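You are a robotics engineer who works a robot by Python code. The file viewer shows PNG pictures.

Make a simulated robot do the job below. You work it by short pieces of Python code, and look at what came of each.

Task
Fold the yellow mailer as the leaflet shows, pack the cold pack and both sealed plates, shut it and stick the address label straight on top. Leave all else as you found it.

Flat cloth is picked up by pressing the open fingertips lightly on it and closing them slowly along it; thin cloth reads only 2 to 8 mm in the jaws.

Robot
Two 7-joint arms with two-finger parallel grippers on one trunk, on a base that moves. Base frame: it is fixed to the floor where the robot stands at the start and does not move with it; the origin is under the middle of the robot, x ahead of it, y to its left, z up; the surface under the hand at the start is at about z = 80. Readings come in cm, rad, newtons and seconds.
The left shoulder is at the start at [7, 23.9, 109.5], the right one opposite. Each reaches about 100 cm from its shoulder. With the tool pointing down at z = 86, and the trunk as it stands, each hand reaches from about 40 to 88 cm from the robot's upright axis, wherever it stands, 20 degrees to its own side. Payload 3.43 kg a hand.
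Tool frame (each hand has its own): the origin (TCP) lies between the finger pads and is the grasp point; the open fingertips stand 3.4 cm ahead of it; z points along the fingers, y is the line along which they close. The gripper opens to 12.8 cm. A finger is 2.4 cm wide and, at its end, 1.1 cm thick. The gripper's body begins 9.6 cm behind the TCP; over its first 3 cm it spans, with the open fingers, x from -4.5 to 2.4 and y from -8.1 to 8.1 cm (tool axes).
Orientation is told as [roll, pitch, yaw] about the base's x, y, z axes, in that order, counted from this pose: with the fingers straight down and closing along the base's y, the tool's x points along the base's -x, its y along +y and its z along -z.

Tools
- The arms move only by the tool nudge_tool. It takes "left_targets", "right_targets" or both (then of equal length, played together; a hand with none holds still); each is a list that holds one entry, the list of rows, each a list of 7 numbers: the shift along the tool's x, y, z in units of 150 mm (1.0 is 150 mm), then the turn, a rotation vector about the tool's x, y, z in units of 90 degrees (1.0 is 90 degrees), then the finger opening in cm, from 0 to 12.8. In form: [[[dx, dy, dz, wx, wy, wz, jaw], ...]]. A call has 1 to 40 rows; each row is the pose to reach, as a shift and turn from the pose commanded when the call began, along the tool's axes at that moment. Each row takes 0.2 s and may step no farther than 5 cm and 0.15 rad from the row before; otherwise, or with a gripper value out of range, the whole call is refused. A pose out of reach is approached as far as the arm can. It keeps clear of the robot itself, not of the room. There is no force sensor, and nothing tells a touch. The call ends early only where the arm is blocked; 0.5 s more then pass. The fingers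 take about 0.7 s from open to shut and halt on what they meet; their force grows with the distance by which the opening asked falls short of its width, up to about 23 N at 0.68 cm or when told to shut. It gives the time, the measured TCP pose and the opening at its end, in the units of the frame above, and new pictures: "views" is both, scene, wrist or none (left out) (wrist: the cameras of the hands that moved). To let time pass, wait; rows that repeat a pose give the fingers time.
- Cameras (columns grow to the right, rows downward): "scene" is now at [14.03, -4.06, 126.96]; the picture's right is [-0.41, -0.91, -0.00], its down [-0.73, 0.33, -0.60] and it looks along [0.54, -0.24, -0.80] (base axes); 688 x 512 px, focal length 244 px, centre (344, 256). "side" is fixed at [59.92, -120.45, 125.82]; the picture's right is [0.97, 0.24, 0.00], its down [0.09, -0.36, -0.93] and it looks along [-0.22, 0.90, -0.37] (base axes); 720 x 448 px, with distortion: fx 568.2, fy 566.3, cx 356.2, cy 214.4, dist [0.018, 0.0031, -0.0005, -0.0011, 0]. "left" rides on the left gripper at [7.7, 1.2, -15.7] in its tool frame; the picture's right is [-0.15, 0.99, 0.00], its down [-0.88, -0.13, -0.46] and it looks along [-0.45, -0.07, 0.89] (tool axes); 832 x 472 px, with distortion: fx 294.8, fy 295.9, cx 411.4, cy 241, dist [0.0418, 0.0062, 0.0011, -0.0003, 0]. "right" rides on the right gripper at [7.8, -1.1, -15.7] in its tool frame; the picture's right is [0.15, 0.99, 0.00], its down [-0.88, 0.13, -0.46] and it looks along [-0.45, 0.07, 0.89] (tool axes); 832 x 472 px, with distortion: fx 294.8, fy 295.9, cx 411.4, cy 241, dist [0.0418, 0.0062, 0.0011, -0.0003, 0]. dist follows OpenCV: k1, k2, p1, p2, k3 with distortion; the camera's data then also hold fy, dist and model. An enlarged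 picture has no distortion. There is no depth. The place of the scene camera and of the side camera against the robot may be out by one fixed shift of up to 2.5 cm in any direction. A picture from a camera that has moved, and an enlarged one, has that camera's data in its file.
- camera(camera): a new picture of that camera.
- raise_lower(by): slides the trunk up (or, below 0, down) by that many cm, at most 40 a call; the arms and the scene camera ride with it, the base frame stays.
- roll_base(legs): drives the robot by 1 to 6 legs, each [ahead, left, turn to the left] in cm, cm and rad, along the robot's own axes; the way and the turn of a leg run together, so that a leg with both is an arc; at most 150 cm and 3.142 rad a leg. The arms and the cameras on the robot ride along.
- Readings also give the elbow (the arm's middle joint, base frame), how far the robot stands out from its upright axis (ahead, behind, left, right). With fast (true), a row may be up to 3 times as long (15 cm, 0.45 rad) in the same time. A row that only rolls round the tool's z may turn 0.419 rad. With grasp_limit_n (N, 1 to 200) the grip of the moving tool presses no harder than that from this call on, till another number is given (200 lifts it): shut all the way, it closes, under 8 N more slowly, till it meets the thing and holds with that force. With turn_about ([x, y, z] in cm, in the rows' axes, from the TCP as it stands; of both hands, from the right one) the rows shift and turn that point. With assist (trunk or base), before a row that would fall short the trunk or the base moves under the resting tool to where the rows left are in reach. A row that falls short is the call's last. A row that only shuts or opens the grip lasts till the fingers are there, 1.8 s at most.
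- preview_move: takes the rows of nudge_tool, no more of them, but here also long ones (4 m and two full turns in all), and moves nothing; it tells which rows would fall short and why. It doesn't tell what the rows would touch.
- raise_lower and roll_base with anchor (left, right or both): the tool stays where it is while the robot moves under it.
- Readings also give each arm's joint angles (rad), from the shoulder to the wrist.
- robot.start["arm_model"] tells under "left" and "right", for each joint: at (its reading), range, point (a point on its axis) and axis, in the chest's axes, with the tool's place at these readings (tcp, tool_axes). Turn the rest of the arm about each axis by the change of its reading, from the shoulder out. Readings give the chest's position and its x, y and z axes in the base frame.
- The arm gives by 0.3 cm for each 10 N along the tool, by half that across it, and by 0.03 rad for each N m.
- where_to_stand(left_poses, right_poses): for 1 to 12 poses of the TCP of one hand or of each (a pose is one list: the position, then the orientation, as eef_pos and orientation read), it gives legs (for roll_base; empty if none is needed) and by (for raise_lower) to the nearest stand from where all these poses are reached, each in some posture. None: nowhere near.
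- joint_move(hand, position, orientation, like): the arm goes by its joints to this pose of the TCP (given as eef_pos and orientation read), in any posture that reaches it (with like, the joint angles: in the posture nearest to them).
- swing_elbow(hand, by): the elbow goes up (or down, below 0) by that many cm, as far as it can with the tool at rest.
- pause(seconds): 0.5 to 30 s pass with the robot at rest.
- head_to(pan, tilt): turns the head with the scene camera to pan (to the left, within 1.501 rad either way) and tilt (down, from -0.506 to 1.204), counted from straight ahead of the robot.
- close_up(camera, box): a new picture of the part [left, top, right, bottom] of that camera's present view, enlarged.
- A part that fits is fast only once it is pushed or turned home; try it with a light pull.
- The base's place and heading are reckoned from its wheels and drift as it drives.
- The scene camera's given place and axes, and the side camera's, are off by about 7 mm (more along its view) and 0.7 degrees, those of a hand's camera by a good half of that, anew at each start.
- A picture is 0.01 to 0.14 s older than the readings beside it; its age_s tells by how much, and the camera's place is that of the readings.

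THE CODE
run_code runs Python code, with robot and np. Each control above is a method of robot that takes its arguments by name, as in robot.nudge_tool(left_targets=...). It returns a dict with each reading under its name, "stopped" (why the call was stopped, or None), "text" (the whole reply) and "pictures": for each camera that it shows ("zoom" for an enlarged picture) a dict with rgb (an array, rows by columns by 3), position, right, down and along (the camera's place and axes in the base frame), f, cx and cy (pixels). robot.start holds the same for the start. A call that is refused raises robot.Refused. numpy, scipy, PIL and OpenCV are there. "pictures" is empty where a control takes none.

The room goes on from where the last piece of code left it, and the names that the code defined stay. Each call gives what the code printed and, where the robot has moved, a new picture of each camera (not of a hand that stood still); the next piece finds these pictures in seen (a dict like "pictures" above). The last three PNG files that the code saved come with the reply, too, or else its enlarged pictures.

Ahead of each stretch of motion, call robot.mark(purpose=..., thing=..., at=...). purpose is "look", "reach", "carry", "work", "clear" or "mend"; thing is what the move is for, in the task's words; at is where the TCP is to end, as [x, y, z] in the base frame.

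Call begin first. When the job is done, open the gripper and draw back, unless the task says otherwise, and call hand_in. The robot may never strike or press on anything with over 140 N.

Request:
begin()

```text
The code runs in /workdir/runs/start0.
time: 0.0
left_eef_pos: [57.21, -6.02, 105.34]
left_orientation: [0.001, 0.0, 0.0]
left_opening: 12.79
left_joint angles: [1.747, 0.101, -1.276, 1.478, -1.419, 1.892, -1.714]
left_elbow: [49.24, 25.07, 118.43]
right_eef_pos: [39.8, -45.15, 102.77]
right_orientation: [0.003, 0.002, 0.001]
right_opening: 12.79
right_joint angles: [1.592, 1.391, -1.045, 2.169, 1.902, -2.012, 0.853]
right_elbow: [17.39, -65.85, 111.3]
trunk travel left (down, up): [-57.5, 36.5]
robot x, y, heading: [0.18, 0.19, 0.003]
stands out: [61.7, 29.9, 32.2, 73.6]
chest position: [0.26, -0.16, 109.46]
chest axes: [[1.0, 0.0, -0.0036], [0.0, 1.0, 0.0021], [0.0036, -0.0021, 1.0]]
head pan, tilt: [-0.417, 0.929]
at 0 s; pictures: scene, right, left, side
```

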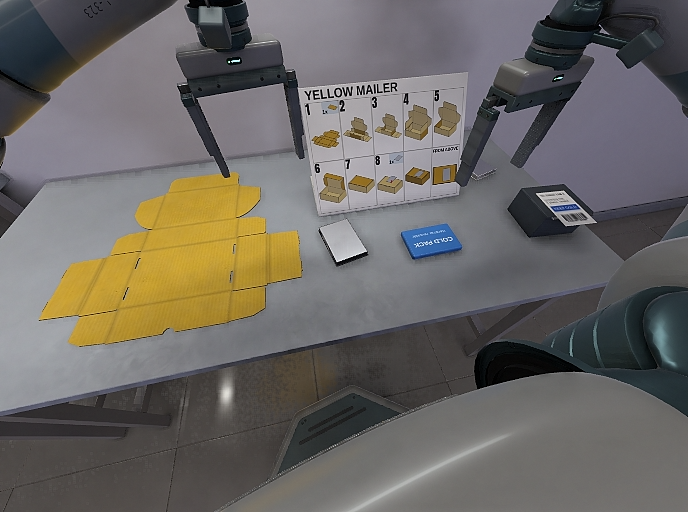

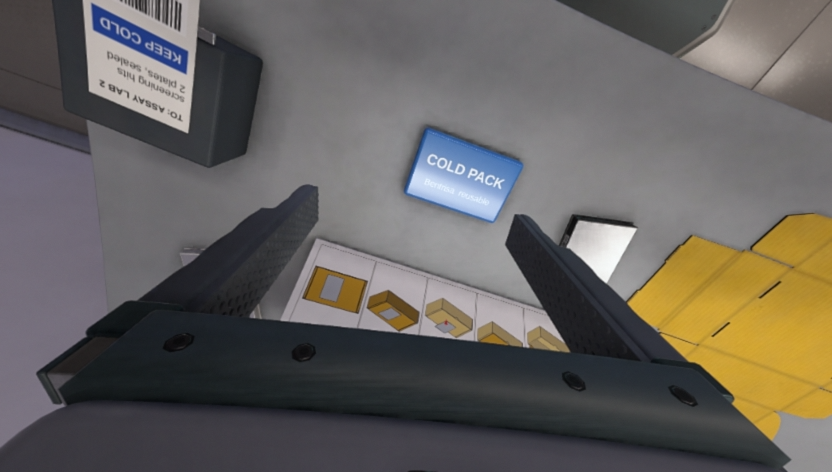

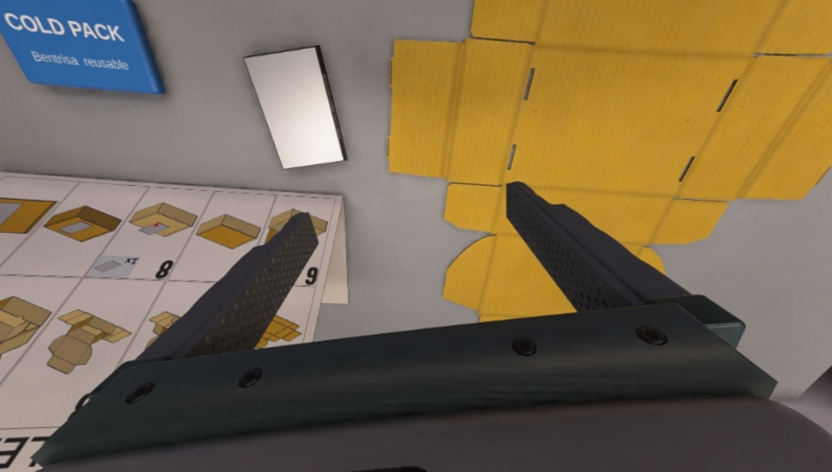

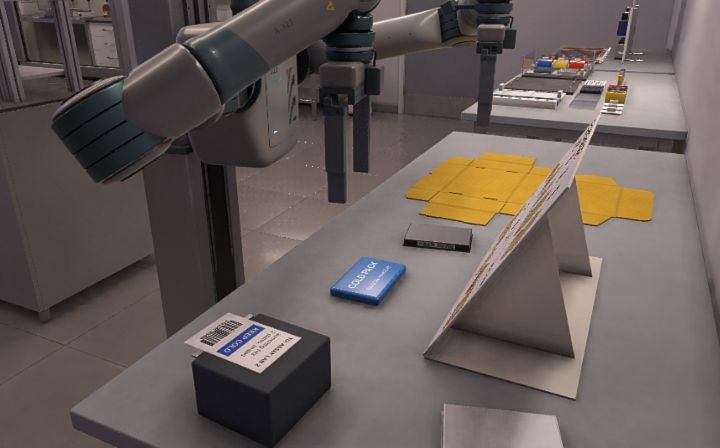

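```python
from PIL import Image
import json
print(robot.start.keys())
r=robot.close_up(camera="scene", box=[295,65,475,220])
z=r['pictures']['zoom']; print(z['rgb'].shape, {k:v for k,v in z.items() if k!='rgb'})
Image.fromarray(z['rgb']).save('leaf.png')
print(robot.start['arm_model'])
```

```text
dict_keys(['stopped', 'text', 'time', 'left_eef_pos', 'left_orientation', 'left_opening', 'left_joint angles', 'left_elbow', 'right_eef_pos', 'right_orientation', 'right_opening', 'right_joint angles', 'right_elbow', 'trunk travel left (down, up)', 'robot x, y, heading', 'stands out', 'chest position', 'chest axes', 'head pan, tilt', 'pictures', 'arm_model'])
(512, 688, 3) {'position': array([ 14.03,  -4.06, 126.96]), 'right': array([-4.050e-01, -9.143e-01, -4.000e-04]), 'down': array([-0.7345,  0.3257, -0.5953]), 'along': array([ 0.5444, -0.2408, -0.8035]), 'f': 806.9, 'cx': 208.6, 'cy': 630.9, 'age_s': 0.039}
{'left': {'at': [1.74777, 0.10175, -1.27636, 1.47899, -1.41825, 1.89264, -1.71322], 'range': [[-1.15192, 2.96706], [-0.40143, 2.56563], [-2.56563, 2.56563], [0.03491, 2.51327], [-2.86234, 2.86234], [-2.00713, 2.00713], [-3.00197, 3.00197]], 'point': [[6.61, 16.55, 0.03], [6.61, 24.17, 0.01], [19.18, 25.48, 2.3], [48.67, 25.43, 8.65], [53.27, 15.94, 12.59], [56.32, -5.53, 19.91], [56.35, -5.55, 14.41]], 'axis': [[0.0, -1.0, 0.0021], [-0.1796, 0.002, 0.9837], [-0.9787, -0.1019, -0.1785], [0.2009, -0.2906, -0.9355], [-0.1329, 0.9381, -0.32], [0.9898, 0.1423, 0.0058], [-0.0063, 0.003, 1.0]], 'slides': [False, False, False, False, False, False, False], 'tcp': [56.47, -5.6, -3.69], 'tool_axes': [[-1.0, -0.0003, -0.0063], [-0.0003, 1.0, -0.003], [0.0063, -0.003, -1.0]]}, 'right': {'at': [1.59226, 1.39173, -1.0451, 2.16927, 1.90154, -2.01149, 0.85294], 'range': [[-1.15192, 2.96706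], [-0.40143, 2.56563], [-2.56563, 2.56563], [0.03491, 2.51327], [-2.86234, 2.86234], [-2.00713, 2.00713], [-3.00197, 3.00197]], 'point': [[6.61, -16.1, 0.09], [6.61, -23.72, 0.11], [8.9, -36.36, 0.19], [16.97, -65.37, 2.09], [25.37, -60.38, 7.68], [38.93, -44.76, 17.48], [38.96, -44.78, 11.98]], 'axis': [[0.0, -1.0, 0.0021], [0.025, -0.0021, -0.9997], [0.1781, -0.984, 0.0065], [-0.5152, -0.0876, 0.8526], [0.5923, 0.6826, 0.4281], [0.7532, -0.6577, 0.0067], [0.0061, -0.0032, -1.0]], 'slides': [False, False, False, False, False, False, False], 'tcp': [39.07, -44.83, -6.12], 'tool_axes': [[-1.0, 0.0, -0.0061], [0.0, 1.0, -0.0032], [0.0061, -0.0032, -1.0]]}}
at 0 s; pictures: leaf.png
```

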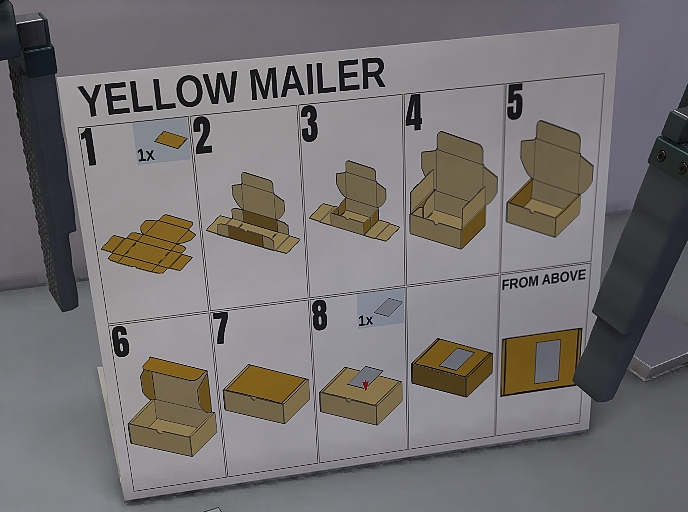

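```python
def zoom(cam, box, name=None):
    r=robot.close_up(camera=cam, box=[int(b) for b in box])
    z=r['pictures']['zoom']
    if name: Image.fromarray(z['rgb']).save(name)
    return z
zoom("scene",[305,95,375,160],'a.png');zoom("scene",[365,90,435,150],'b.png');zoom("scene",[400,85,470,145],'c.png')
```

```text
at 0 s; pictures: a.png, b.png, c.png
```

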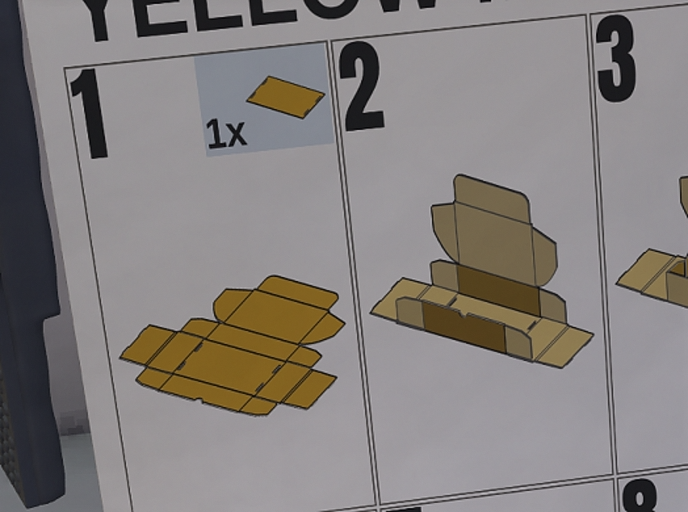

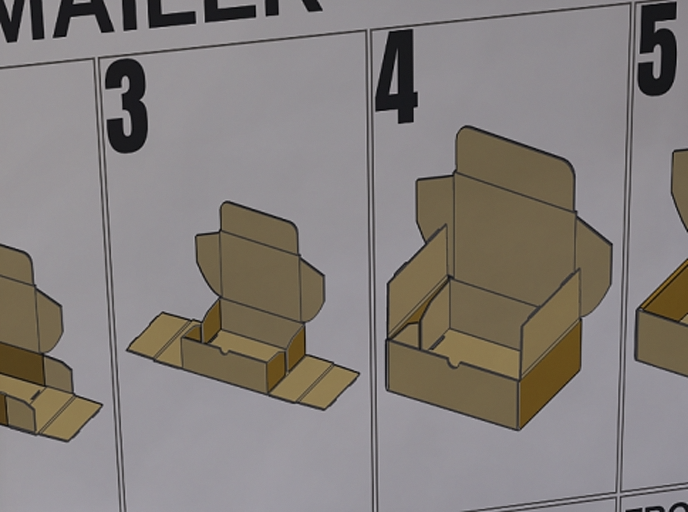

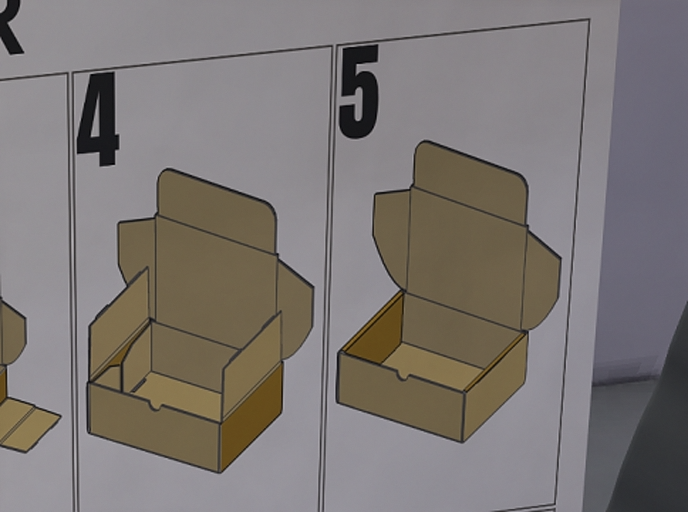

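```python
zoom("scene",[310,155,385,215],'a.png');zoom("scene",[375,140,465,210],'b.png');zf=zoom("scene",[30,160,320,360],'c.png')
```

```text
at 0 s; pictures: a.png, b.png, c.png
```

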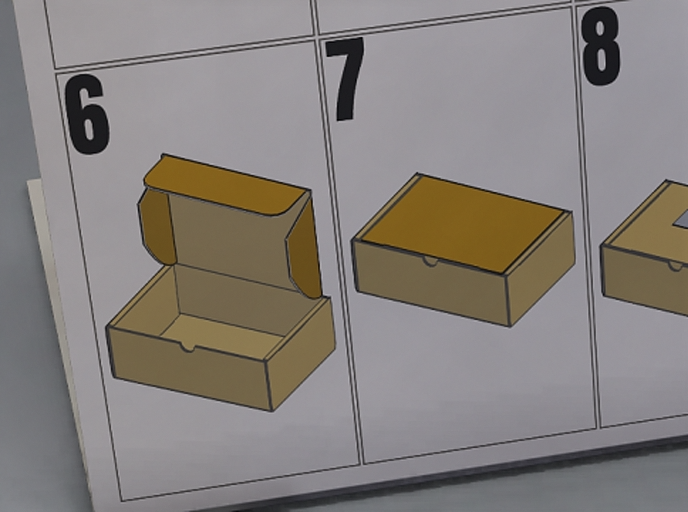

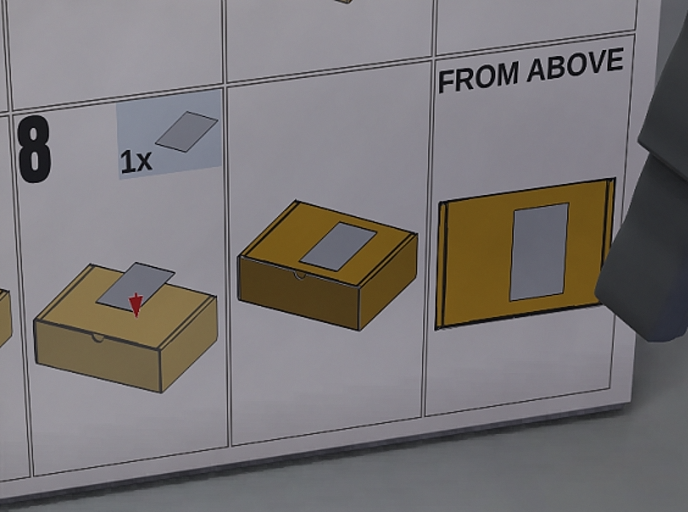

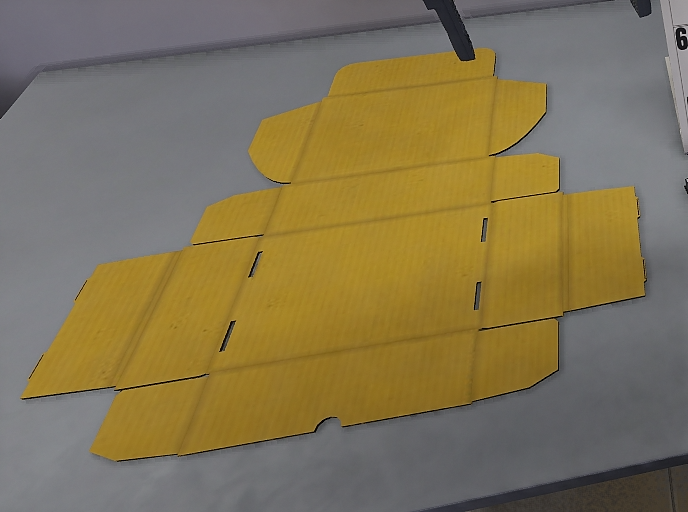

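```python
import cv2
from scipy.spatial.transform import Rotation as Rot
np.set_printoptions(precision=2, suppress=True, linewidth=160)
P0=robot.start['pictures']
for k,v in P0.items(): print(k,{a:b for a,b in v.items() if a!='rgb'})
def ray(p,u,v):
    if 'dist' in p and p['dist'] is not None:
        K=np.array([[p['f'],0,p['cx']],[0,p.get('fy',p['f']),p['cy']],[0,0,1.]])
        x,y=cv2.undistortPoints(np.array([[[u,v]]],float),K,np.array(p['dist'],float))[0,0]
    else:
        x=(u-p['cx'])/p['f']; y=(v-p['cy'])/p.get('fy',p['f'])
    d=np.array(p['along'])+x*np.array(p['right'])+y*np.array(p['down'])
    return np.array(p['position'],float), d/np.linalg.norm(d)
def onz(p,u,v,z):
    o,d=ray(p,u,v); return o+d*(z-o[2])/d[2]
def proj(p,X):
    X=np.atleast_2d(np.array(X,float))-np.array(p['position'])
    c=np.stack([X@np.array(p['right']),X@np.array(p['down']),X@np.array(p['along'])],1)
    K=np.array([[p['f'],0,p['cx']],[0,p.get('fy',p['f']),p['cy']],[0,0,1.]])
    dist=np.array(p['dist'],float) if p.get('dist') is not None else np.zeros(5)
    uv,_=cv2.projectPoints(c,np.zeros(3),np.zeros(3),K,dist)
    return uv[:,0,:]
def tri(obs):
    A=np.zeros((3,3));b=np.zeros(3)
    for p,u,v in obs:
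        o,d=ray(p,u,v);M=np.eye(3)-np.outer(d,d);A+=M;b+=M@o
    X=np.linalg.solve(A,b)
    res=[np.linalg.norm(np.cross(X-ray(p,u,v)[0],ray(p,u,v)[1])) for p,u,v in obs]
    return X,np.array(res)
def ortho(p,x0,x1,y0,y1,z,s=12):
    # image: up=+x, left=+y
    xs=np.arange(x1,x0,-1/s); ys=np.arange(y1,y0,-1/s)
    X,Y=np.meshgrid(xs,ys,indexing='ij')
    pts=np.stack([X.ravel(),Y.ravel(),np.full(X.size,z)],1)
    uv=proj(p,pts).reshape(X.shape+(2,)).astype(np.float32)
    im=cv2.remap(np.ascontiguousarray(p['rgb']),uv[...,0],uv[...,1],cv2.INTER_CUBIC)
    for x in range(int(np.ceil(x0/5))*5,int(x1)+1,5):
        r=int((x1-x)*s); cv2.line(im,(0,r),(8,r),(255,0,0),1); cv2.putText(im,str(x),(10,r+4),0,0.4,(255,0,0),1)
    for y in range(int(np.ceil(y0/5))*5,int(y1)+1,5):
        c=int((y1-y)*s); cv2.line(im,(c,0),(c,8),(255,0,0),1); cv2.putText(im,str(y),(c-8,20),0,0.4,(255,0,0),1)
    return im
def save(im,n): Image.fromarray(im).save(n)
save(ortho(P0['scene'],15,105,-90,60,80,7),'a.png')
zs=zoom('side',[390,130,670,260],'b.png')
zs2=zoom('side',[400,340,640,448],'c.png')
```

```text
scene {'position': array([ 14.03,  -4.06, 126.96]), 'right': array([-0.41, -0.91, -0.  ]), 'down': array([-0.73,  0.33, -0.6 ]), 'along': array([ 0.54, -0.24, -0.8 ]), 'f': 244.3, 'cx': 344.0, 'cy': 256.0, 'age_s': 0.039}
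right {'position': array([ 31.99, -46.51, 118.61]), 'right': array([-0.15,  0.99,  0.  ]), 'down': array([0.88, 0.13, 0.46]), 'along': array([ 0.45,  0.07, -0.89]), 'f': 294.8, 'cx': 411.4, 'cy': 241.0, 'fy': 295.9, 'dist': array([ 0.04,  0.01,  0.  , -0.  ,  0.  ]), 'model': 'radial', 'age_s': 0.027}
left {'position': array([ 49.49,  -4.97, 120.88]), 'right': array([ 0.15,  0.99, -0.  ]), 'down': array([ 0.88, -0.13,  0.45]), 'along': array([ 0.45, -0.07, -0.89]), 'f': 294.8, 'cx': 411.4, 'cy': 241.0, 'fy': 295.9, 'dist': array([ 0.04,  0.01,  0.  , -0.  ,  0.  ]), 'model': 'radial', 'age_s': 0.021}
side {'position': array([  59.92, -120.45,  125.82]), 'right': array([0.97, 0.24, 0.  ]), 'down': array([ 0.09, -0.36, -0.93]), 'along': array([-0.22,  0.9 , -0.37]), 'f': 568.2, 'cx': 356.2, 'cy': 214.4, 'fy': 566.3, 'dist': array([ 0.02,  0.  , -0.  , -0.  ,  0.  ]), 'model': 'radial', 'age_s': 0.022}
at 0 s; pictures: a.png, b.png, c.png
```

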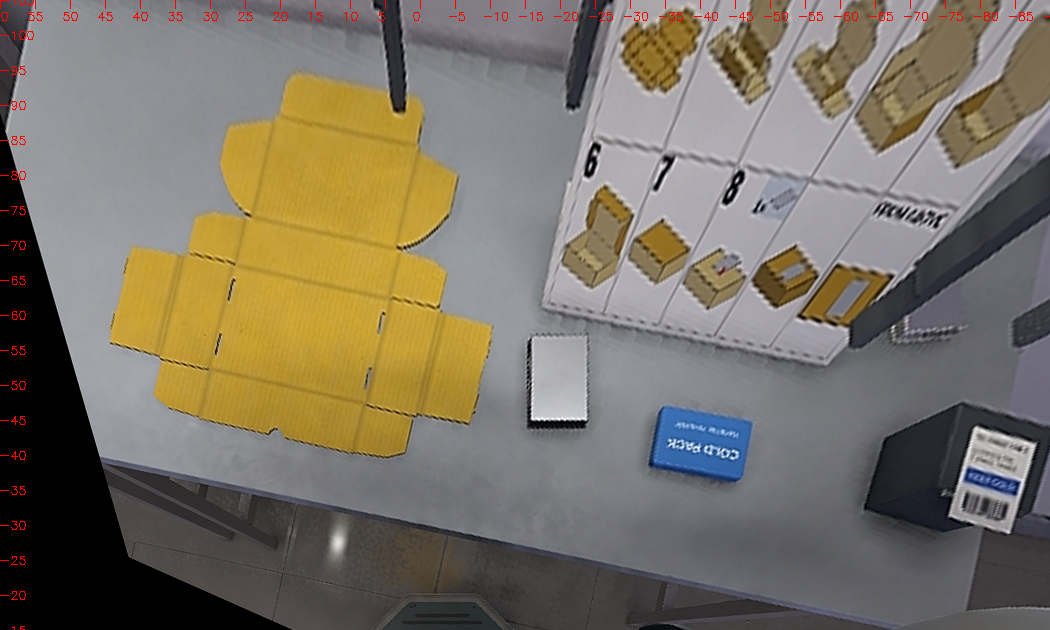

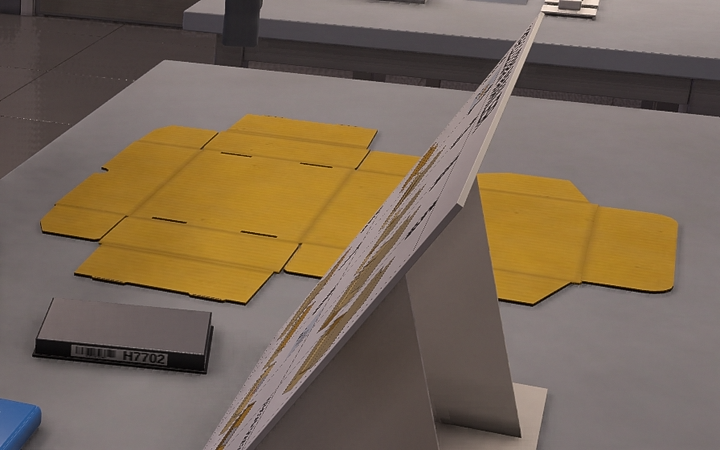

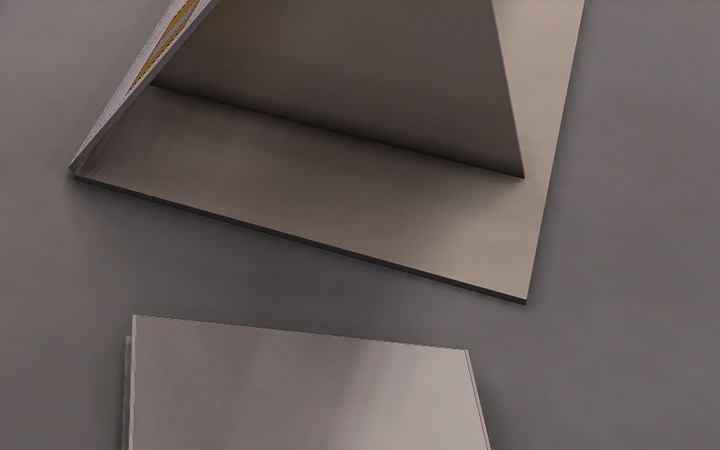

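```python
zoom('scene',[450,130,620,250],'a.png')
zoom('side',[150,280,370,448],'b.png')
zoom('right',[20,0,300,300],'c.png')
```

```text
at 0 s; pictures: a.png, b.png, c.png
```

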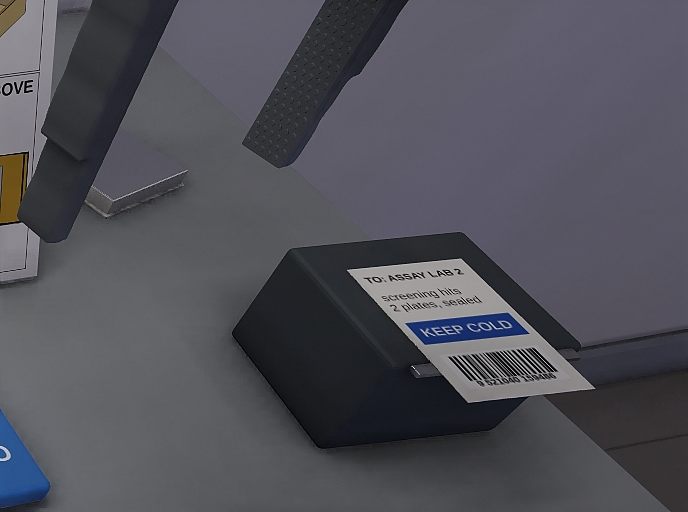

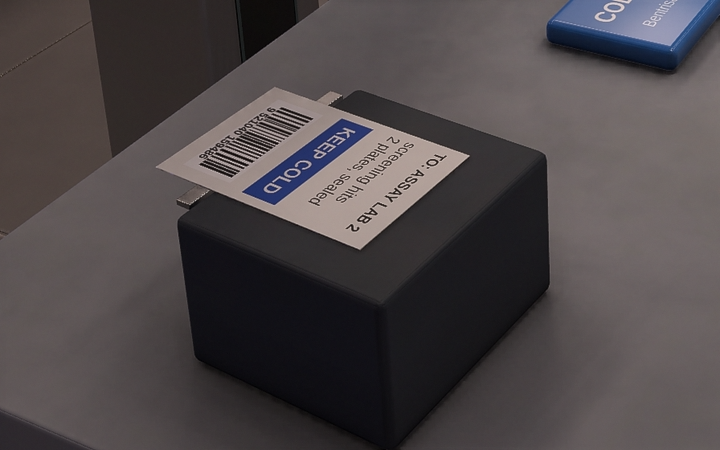

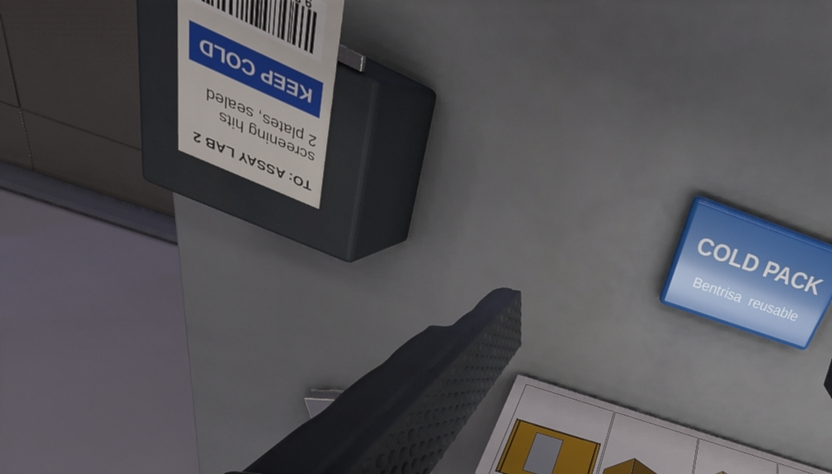

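```python
zl1=zoom('left',[370,0,620,230],'a.png')
zl2=zoom('left',[600,0,832,260],'b.png')
save(ortho(P0['left'],35,100,-25,50,80,12),'c.png')
```

```text
at 0 s; pictures: a.png, b.png, c.png
```

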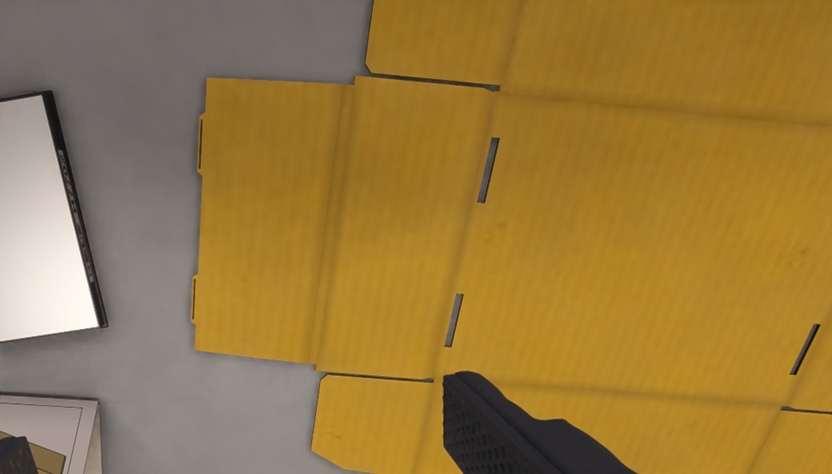

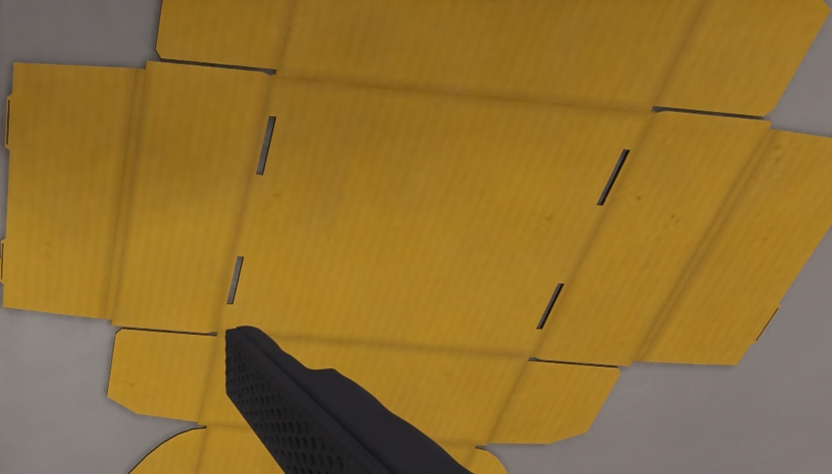

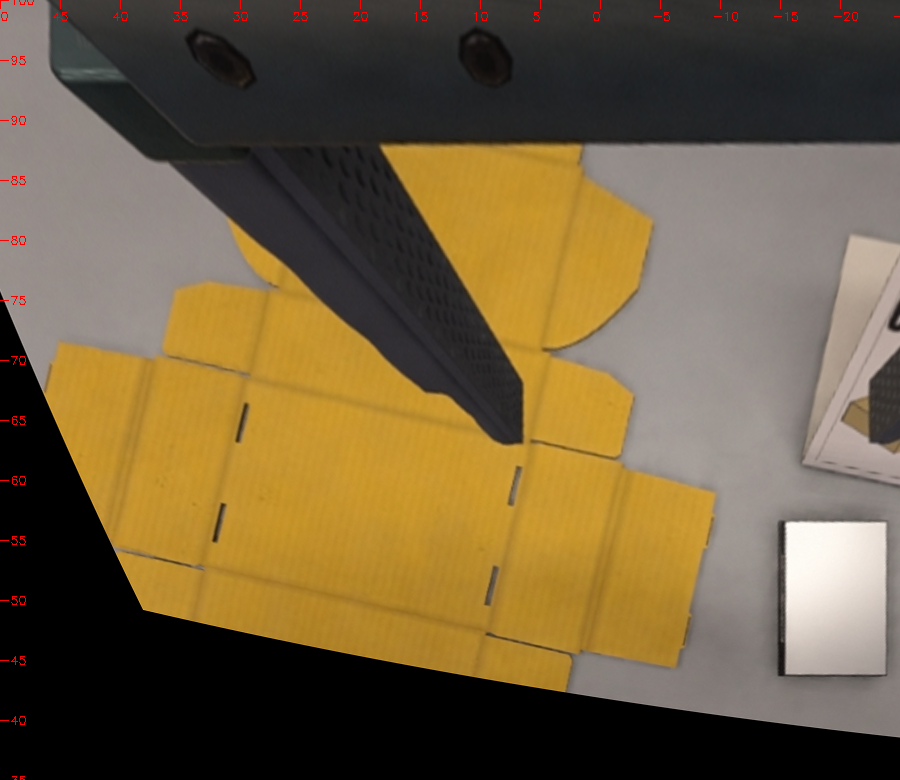

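```python
zsa=zoom('side',[400,170,520,235],'a.png')
zsb=zoom('side',[560,165,670,235],'b.png')
zsc=zoom('side',[420,140,545,205],'c.png')
```

```text
at 0 s; pictures: a.png, b.png, c.png
```

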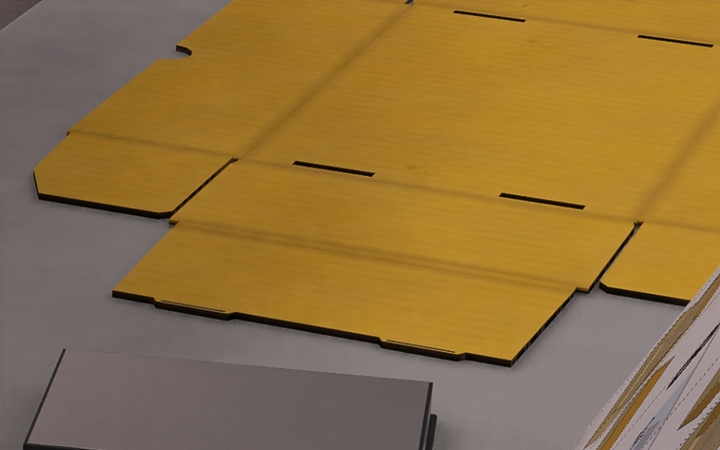

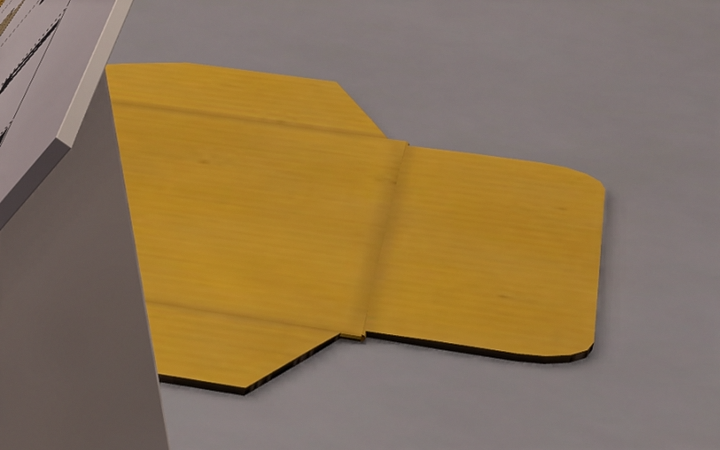

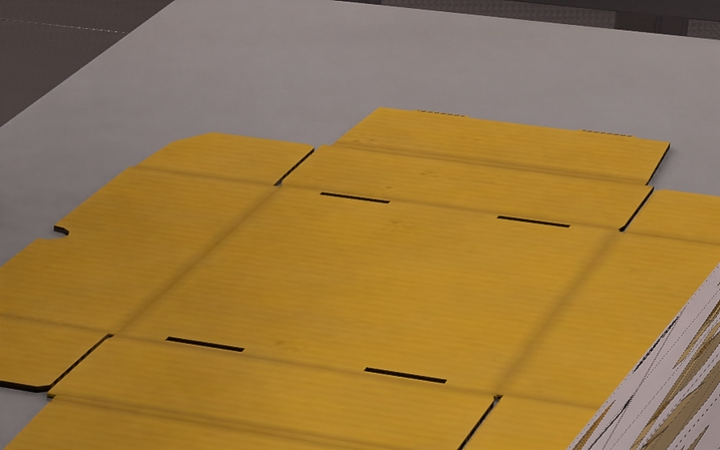

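```python
zra=zoom('right',[620,190,832,400],'a.png')
zsd=zoom('scene',[190,210,310,330],'b.png')
zse=zoom('scene',[30,240,190,360],'c.png')
```

```text
at 0 s; pictures: a.png, b.png, c.png
```

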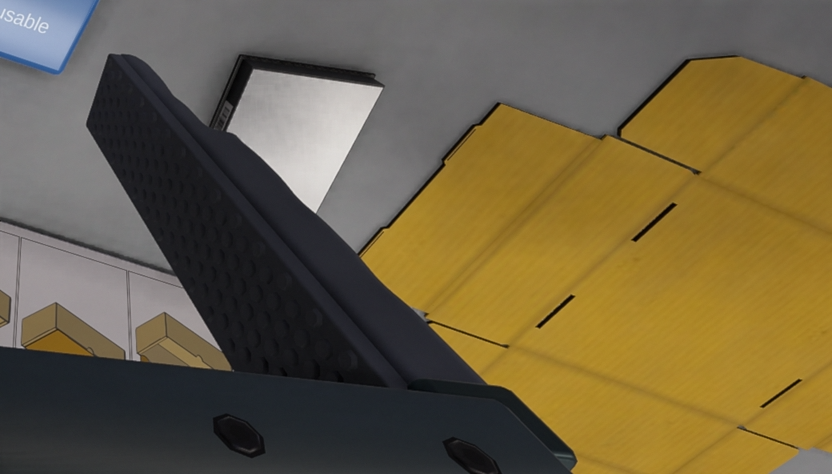

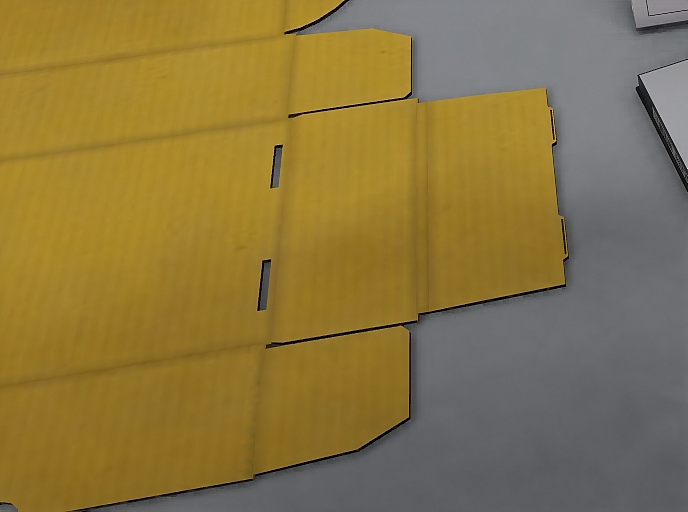

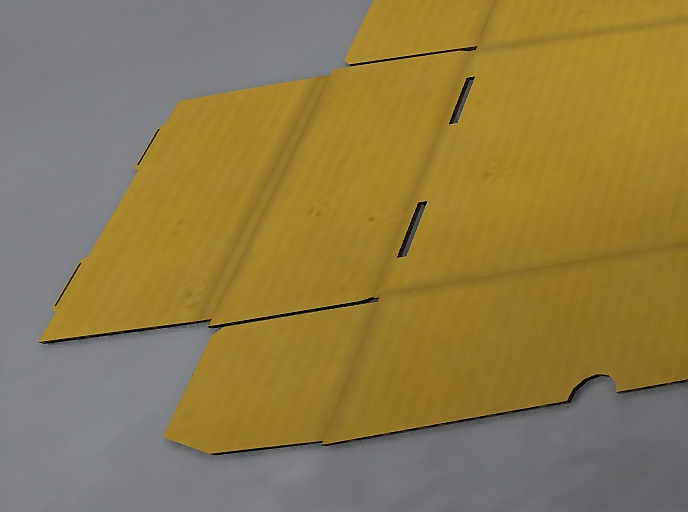

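```python
from scipy.optimize import least_squares
obs={
'RFf':[('l',zl1,495,138),('r',zra,674,204),('d',zsa,294,163),('s',zsd,263,310)],
'RFb':[('l',zl1,481,202),('r',zra,635,240),('d',zsa,375,174),('s',zsd,267,260)],
'RBf':[('l',zl1,459,294),('r',zra,572,295),('d',zsa,501,195),('s',zsd,274,188)],
'RBb':[('l',zl1,449,347),('r',zra,539,327),('d',zsa,584,207),('s',zsd,279,145)],
'LFf':[('l',zl2,626,150),('d',zsa,455,12),('s',zse,402,257)],
'LFb':[('l',zl2,601,204),('d',zsa,525,20),('s',zse,422,202)],
'LBf':[('l',zl2,560,283),('r',zra,799,380),('d',zsa,639,37),('s',zse,454,123)],
'LBb':[('l',zl2,540,329),('r',zra,763,407),('d',zsa,712,45),('s',zse,471,77)],
'RIf':[('l',zl1,208,78),('r',zra,500,103),('d',zsa,112,291),('s',zsd,565,285)],
'RIb':[('l',zl1,195,350),('d',zsa,512,360),('s',zsd,545,88)],
}
for k,o in obs.items():
    h=[(p,u,v) for c,p,u,v in o if c in 'lr']
    if len(h)>1: print(k,tri(h))
def adj(p,d):
    R=Rot.from_rotvec(d[3:]).as_matrix()
    q=dict(p); q['position']=np.array(p['position'])+d[:3]
    for k in('right','down','along'): q[k]=R@np.array(p[k])
    return q
names=list(obs); cams='lrds'
def res(x):
    D={c:x[6*i:6*i+6] for i,c in enumerate(cams)}
    z=x[24]; out=[]
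    for i,n in enumerate(names):
        X=np.r_[x[25+2*i:27+2*i],z]
        for c,p,u,v in obs[n]:
            out+=list((proj(adj(p,D[c]),X)[0]-[u,v])/1.5)
    for c in cams:
        s=(0.3,0.006) if c in 'lr' else (1.5,0.01)
        out+=list(D[c][:3]/s[0])+list(D[c][3:]/s[1])
    return np.array(out)
x0=np.r_[np.zeros(24),80.3,np.concatenate([onz(obs[n][0][1],*obs[n][0][2:],80.3)[:2] for n in names])]
s=least_squares(res,x0)
print(s.cost,'z',s.x[24]); 
for i,c in enumerate(cams): print(c,s.x[6*i:6*i+3],np.degrees(s.x[6*i+3:6*i+6]))
PT={n:s.x[25+2*i:27+2*i] for i,n in enumerate(names)}; print(PT)
D0={c:s.x[6*i:6*i+6] for i,c in enumerate(cams)}
print(np.sqrt(np.diag(np.linalg.inv(s.jac.T@s.jac)))[24:29])
```

```text
RFf (array([49.56,  8.97, 81.47]), array([0.1, 0.1]))
RFb (array([52.62,  8.3 , 81.48]), array([0.14, 0.14]))
RBf (array([57.59,  7.09, 81.46]), array([0.09, 0.09]))
RBb (array([60.71,  6.5 , 81.5 ]), array([0.14, 0.14]))
LBf (array([62.59, 28.79, 81.64]), array([0.06, 0.06]))
LBb (array([65.71, 28.28, 81.61]), array([0.13, 0.13]))
RIf (array([44.52, -6.08, 81.26]), array([0.11, 0.11]))
6.628244770512243 z 81.099406284402
l [-0.02  0.01 -0.06] [-0.1   0.14 -0.02]
r [ 0.07 -0.06 -0.05] [-0.19  0.07 -0.03]
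d [-0.7   0.6   0.72] [-0.32  0.29  0.02]
s [-0.67  0.52  2.02] [ 0.48 -0.14  0.1 ]
{'RFf': array([49.54,  8.97]), 'RFb': array([52.69,  8.33]), 'RBf': array([57.63,  7.11]), 'RBb': array([60.76,  6.45]), 'LFf': array([54.64, 31.01]), 'LFb': array([57.75, 30.35]), 'LBf': array([62.7 , 29.06]), 'LBb': array([65.81, 28.43]), 'RIf': array([44.47, -6.2 ]), 'RIb': array([58.65, -9.48])}
[0.41 0.3  0.42 0.31 0.42]
at 0 s; pictures: none, as the robot has not moved
```

```python
ZC=81.1
C0=np.mean([PT[n] for n in names[:8]],0); yaw0=np.radians(-12.9)
def frame(c,yaw,z):
    T=np.eye(4); T[:3,:3]=Rot.from_euler('z',yaw).as_matrix(); T[:3,3]=[c[0],c[1],z]; return T
B0=frame(C0,yaw0,ZC)
def W(B,p): 
    p=np.array(p,float); return p@B[:3,:3].T+B[:3,3]
def Wi(B,p): 
    p=np.array(p,float); return (p-B[:3,3])@B[:3,:3]
def orthoB(p,B,u0,u1,v0,v1,w=0,s=12,step=5,grid=False):
    xs=u1-np.arange(int((u1-u0)*s))/s; ys=v1-np.arange(int((v1-v0)*s))/s
    X,Y=np.meshgrid(xs,ys,indexing='ij')
    pts=W(B,np.stack([X.ravel(),Y.ravel(),np.full(X.size,w)],1))
    uv=proj(p,pts).reshape(X.shape+(2,)).astype(np.float32)
    im=cv2.remap(np.ascontiguousarray(p['rgb']),uv[...,0],uv[...,1],cv2.INTER_CUBIC)
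    H_,W_=im.shape[:2]
    for x in range(int(np.ceil(u0)),int(u1)+1):
        r=int(round((u1-x)*s)); cv2.line(im,(0,r),(10 if x%step==0 else 5,r),(255,0,0),1)
        if x%step==0: cv2.putText(im,str(x),(12,r+4),0,0.4,(255,0,0),1)
    for y in range(int(np.ceil(v0)),int(v1)+1):
        c=int(round((v1-y)*s)); cv2.line(im,(c,0),(c,10 if y%step==0 else 5),(255,0,0),1)
        if y%step==0: cv2.putText(im,str(y),(c-8,22),0,0.4,(255,0,0),1)
    return im
print(C0)
save(orthoB(adj(zf,D0['s']),B0,-20,42,-31,31,0,16),'a.png')
save(orthoB(adj(P0['left'],D0['l']),B0,-20,42,-31,31,0,16),'b.png')
save(orthoB(adj(zl1,D0['l']),B0,-12,16,-30,-2,0,35),'c.png')
```

```text
[57.69 18.71]
at 0 s; pictures: a.png, b.png, c.png
```

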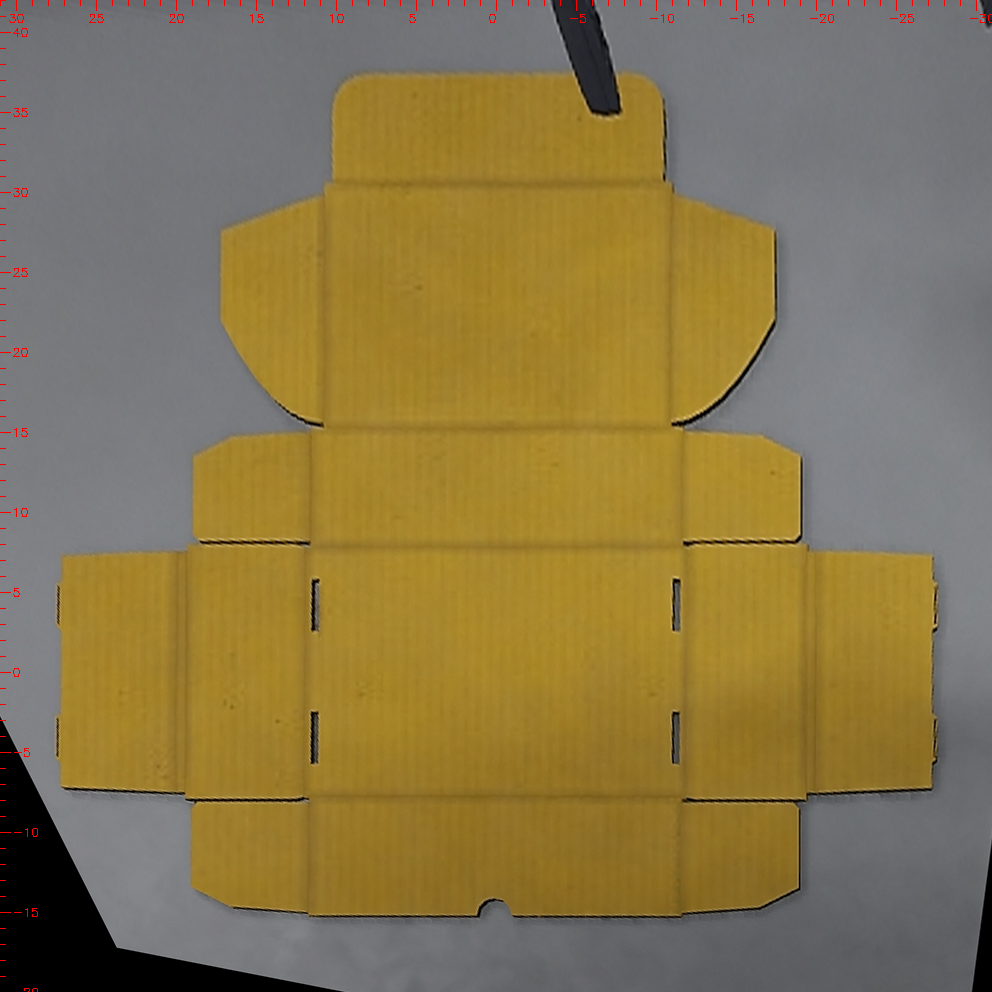

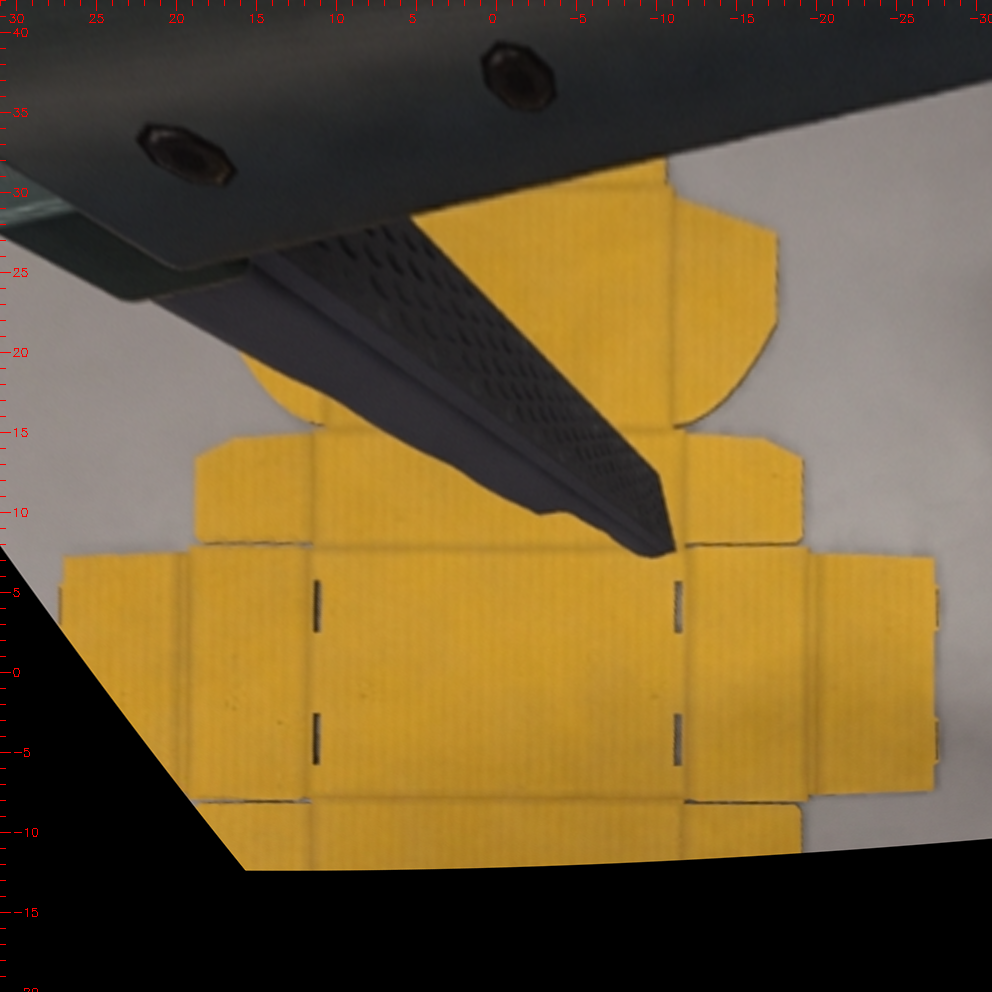

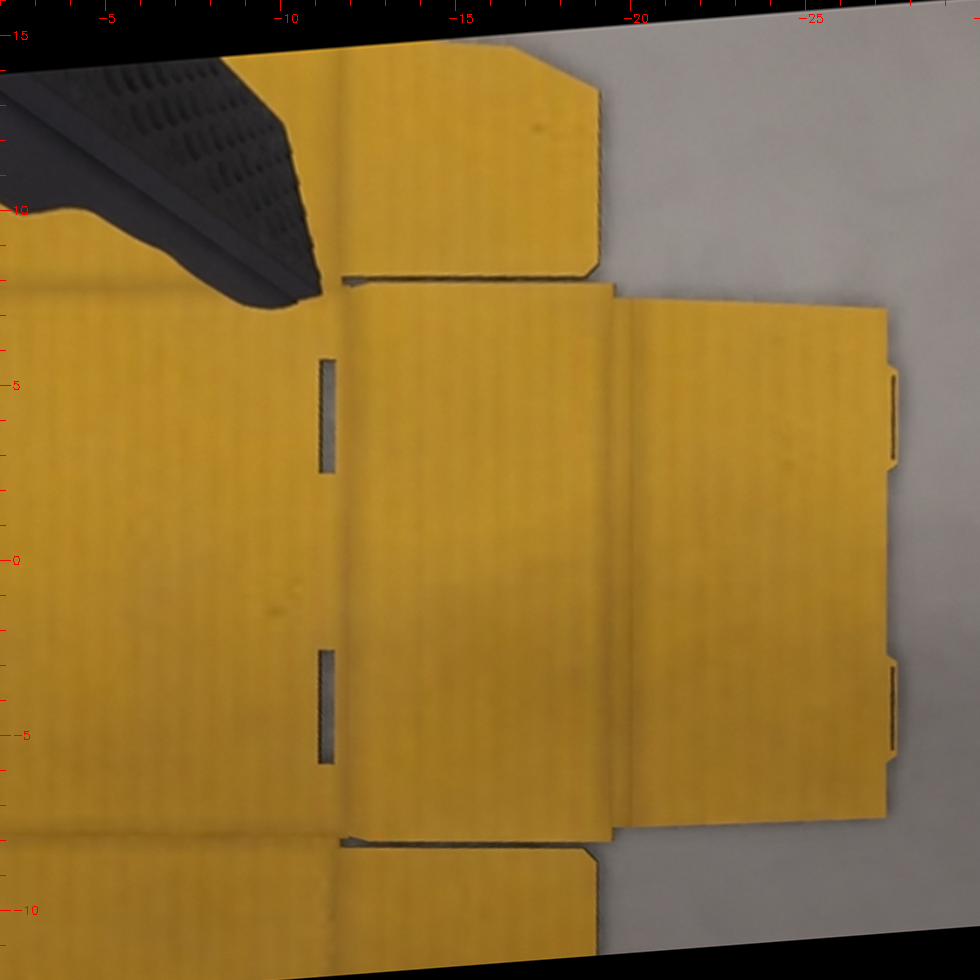

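```python
AM=robot.start['arm_model']
def fk(hand,q,full=False):
    m=AM[hand]; T=np.eye(4); pts=[];axs=[]
    for i in range(7):
        a=np.array(m['axis'][i]);a=a/np.linalg.norm(a);p=np.array(m['point'][i])
        pts.append(T[:3,:3]@p+T[:3,3]); axs.append(T[:3,:3]@a)
        R=Rot.from_rotvec(a*(q[i]-m['at'][i])).as_matrix()
        S=np.eye(4);S[:3,:3]=R;S[:3,3]=p-R@p
        T=T@S
    E=np.eye(4);E[:3,:3]=Rot.from_matrix(np.array(m['tool_axes']).T).as_matrix();E[:3,3]=m['tcp']
    return (T@E,np.array(pts),np.array(axs)) if full else T@E
RD=np.diag([-1.,1,-1])
def rpy2R(o): return Rot.from_euler('xyz',o).as_matrix()@RD
def R2rpy(R): return Rot.from_matrix(R@RD.T).as_euler('xyz')
def mk(p,R):
    T=np.eye(4);T[:3,:3]=R;T[:3,3]=p;return T
def chestT(r): return mk(r['chest position'],Rot.from_matrix(np.array(r['chest axes']).T).as_matrix())
def meas(r,h): return mk(r[h+'_eef_pos'],rpy2R(r[h+'_orientation']))
for h in('left','right'):
    T=chestT(robot.start)@fk(h,robot.start[h+'_joint angles']); print(T[:3,3],R2rpy(T[:3,:3]))
def ik(hand,Tc,q0,it=60,qn=None):
    q=np.array(q0,float); rg=np.array(AM[hand]['range']); mid=rg.mean(1); half=(rg[:,1]-rg[:,0])/2
    for k in range(it):
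        T,pts,axs=fk(hand,q,True)
        e=np.r_[(Tc[:3,3]-T[:3,3])/30,Rot.from_matrix(Tc[:3,:3]@T[:3,:3].T).as_rotvec()]
        J=np.vstack([np.cross(axs,T[:3,3]-pts).T/30,axs.T])
        Ji=J.T@np.linalg.inv(J@J.T+1e-3*np.eye(6))
        g=-((q-mid)/half)**7*0.15
        dq=Ji@e+(np.eye(7)-Ji@J)@g*(k<it-10)
        dq*=min(1,0.3/np.abs(dq).max()) if np.abs(dq).max()>0 else 1
        q=np.clip(q+dq,rg[:,0]+0.02,rg[:,1]-0.02)
    T=fk(hand,q)
    return q,np.linalg.norm(Tc[:3,3]-T[:3,3]),np.linalg.norm(Rot.from_matrix(Tc[:3,:3]@T[:3,:3].T).as_rotvec())
sc=adj(P0['scene'],D0['s']); sd=adj(P0['side'],D0['d'])
ZT=80.8
print('table front', onz(sc,0,411,ZT),onz(sc,300,347,ZT),onz(sc,600,284,ZT))
print('table corners', onz(sc,47,180,ZT),onz(sd,71,408,ZT),onz(sd,453,132,ZT),onz(sd,685,154,ZT))
print('leaflet', onz(sc,318,217,ZT),onz(sc,459,198,ZT),tri([(sc,299,87),(sd,607,83)]),tri([(sc,467,72),(sd,576,174)]))
print('stand base',onz(sd,424,356,ZT),onz(sd,577,399,ZT),onz(sd,602,258,ZT))
print('plate2',onz(sd,444,403,ZT+1.44),onz(sd,557,415,ZT+1.44))
save(orthoB(sc,frame([0,0],0,ZT),10,105,-90,62,0,6.5),'a.png')
save(orthoB(sd,frame([0,0],0,ZT),10,105,-90,62,0,6.5),'b.png')
```

```text
[ 56.73  -5.8  105.53] [-0. -0. -0.]
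[ 39.31 -44.96 103.1 ] [-0. -0.  0.]
table front [40.14 48.59 80.8 ] [29.66 -0.98 80.8 ] [ 15.55 -66.6   80.8 ]
table corners [113.62  57.99  80.8 ] [ 13.66 -75.91  80.8 ] [45.01 71.28 80.8 ] [112.54  58.12  80.8 ]
leaflet [ 61.45 -16.35  80.8 ] [ 51.71 -57.12  80.8 ] (array([ 75.18, -19.2 , 109.77]), array([2.11, 2.11])) (array([ 67.29, -59.79, 107.87]), array([0.58, 0.58]))
stand base [ 52.41 -56.39  80.8 ] [ 71.16 -60.54  80.8 ] [ 79.58 -19.64  80.8 ]
plate2 [ 56.03 -66.72  82.24] [ 68.36 -65.71  82.24]
at 0 s; pictures: a.png, b.png
```

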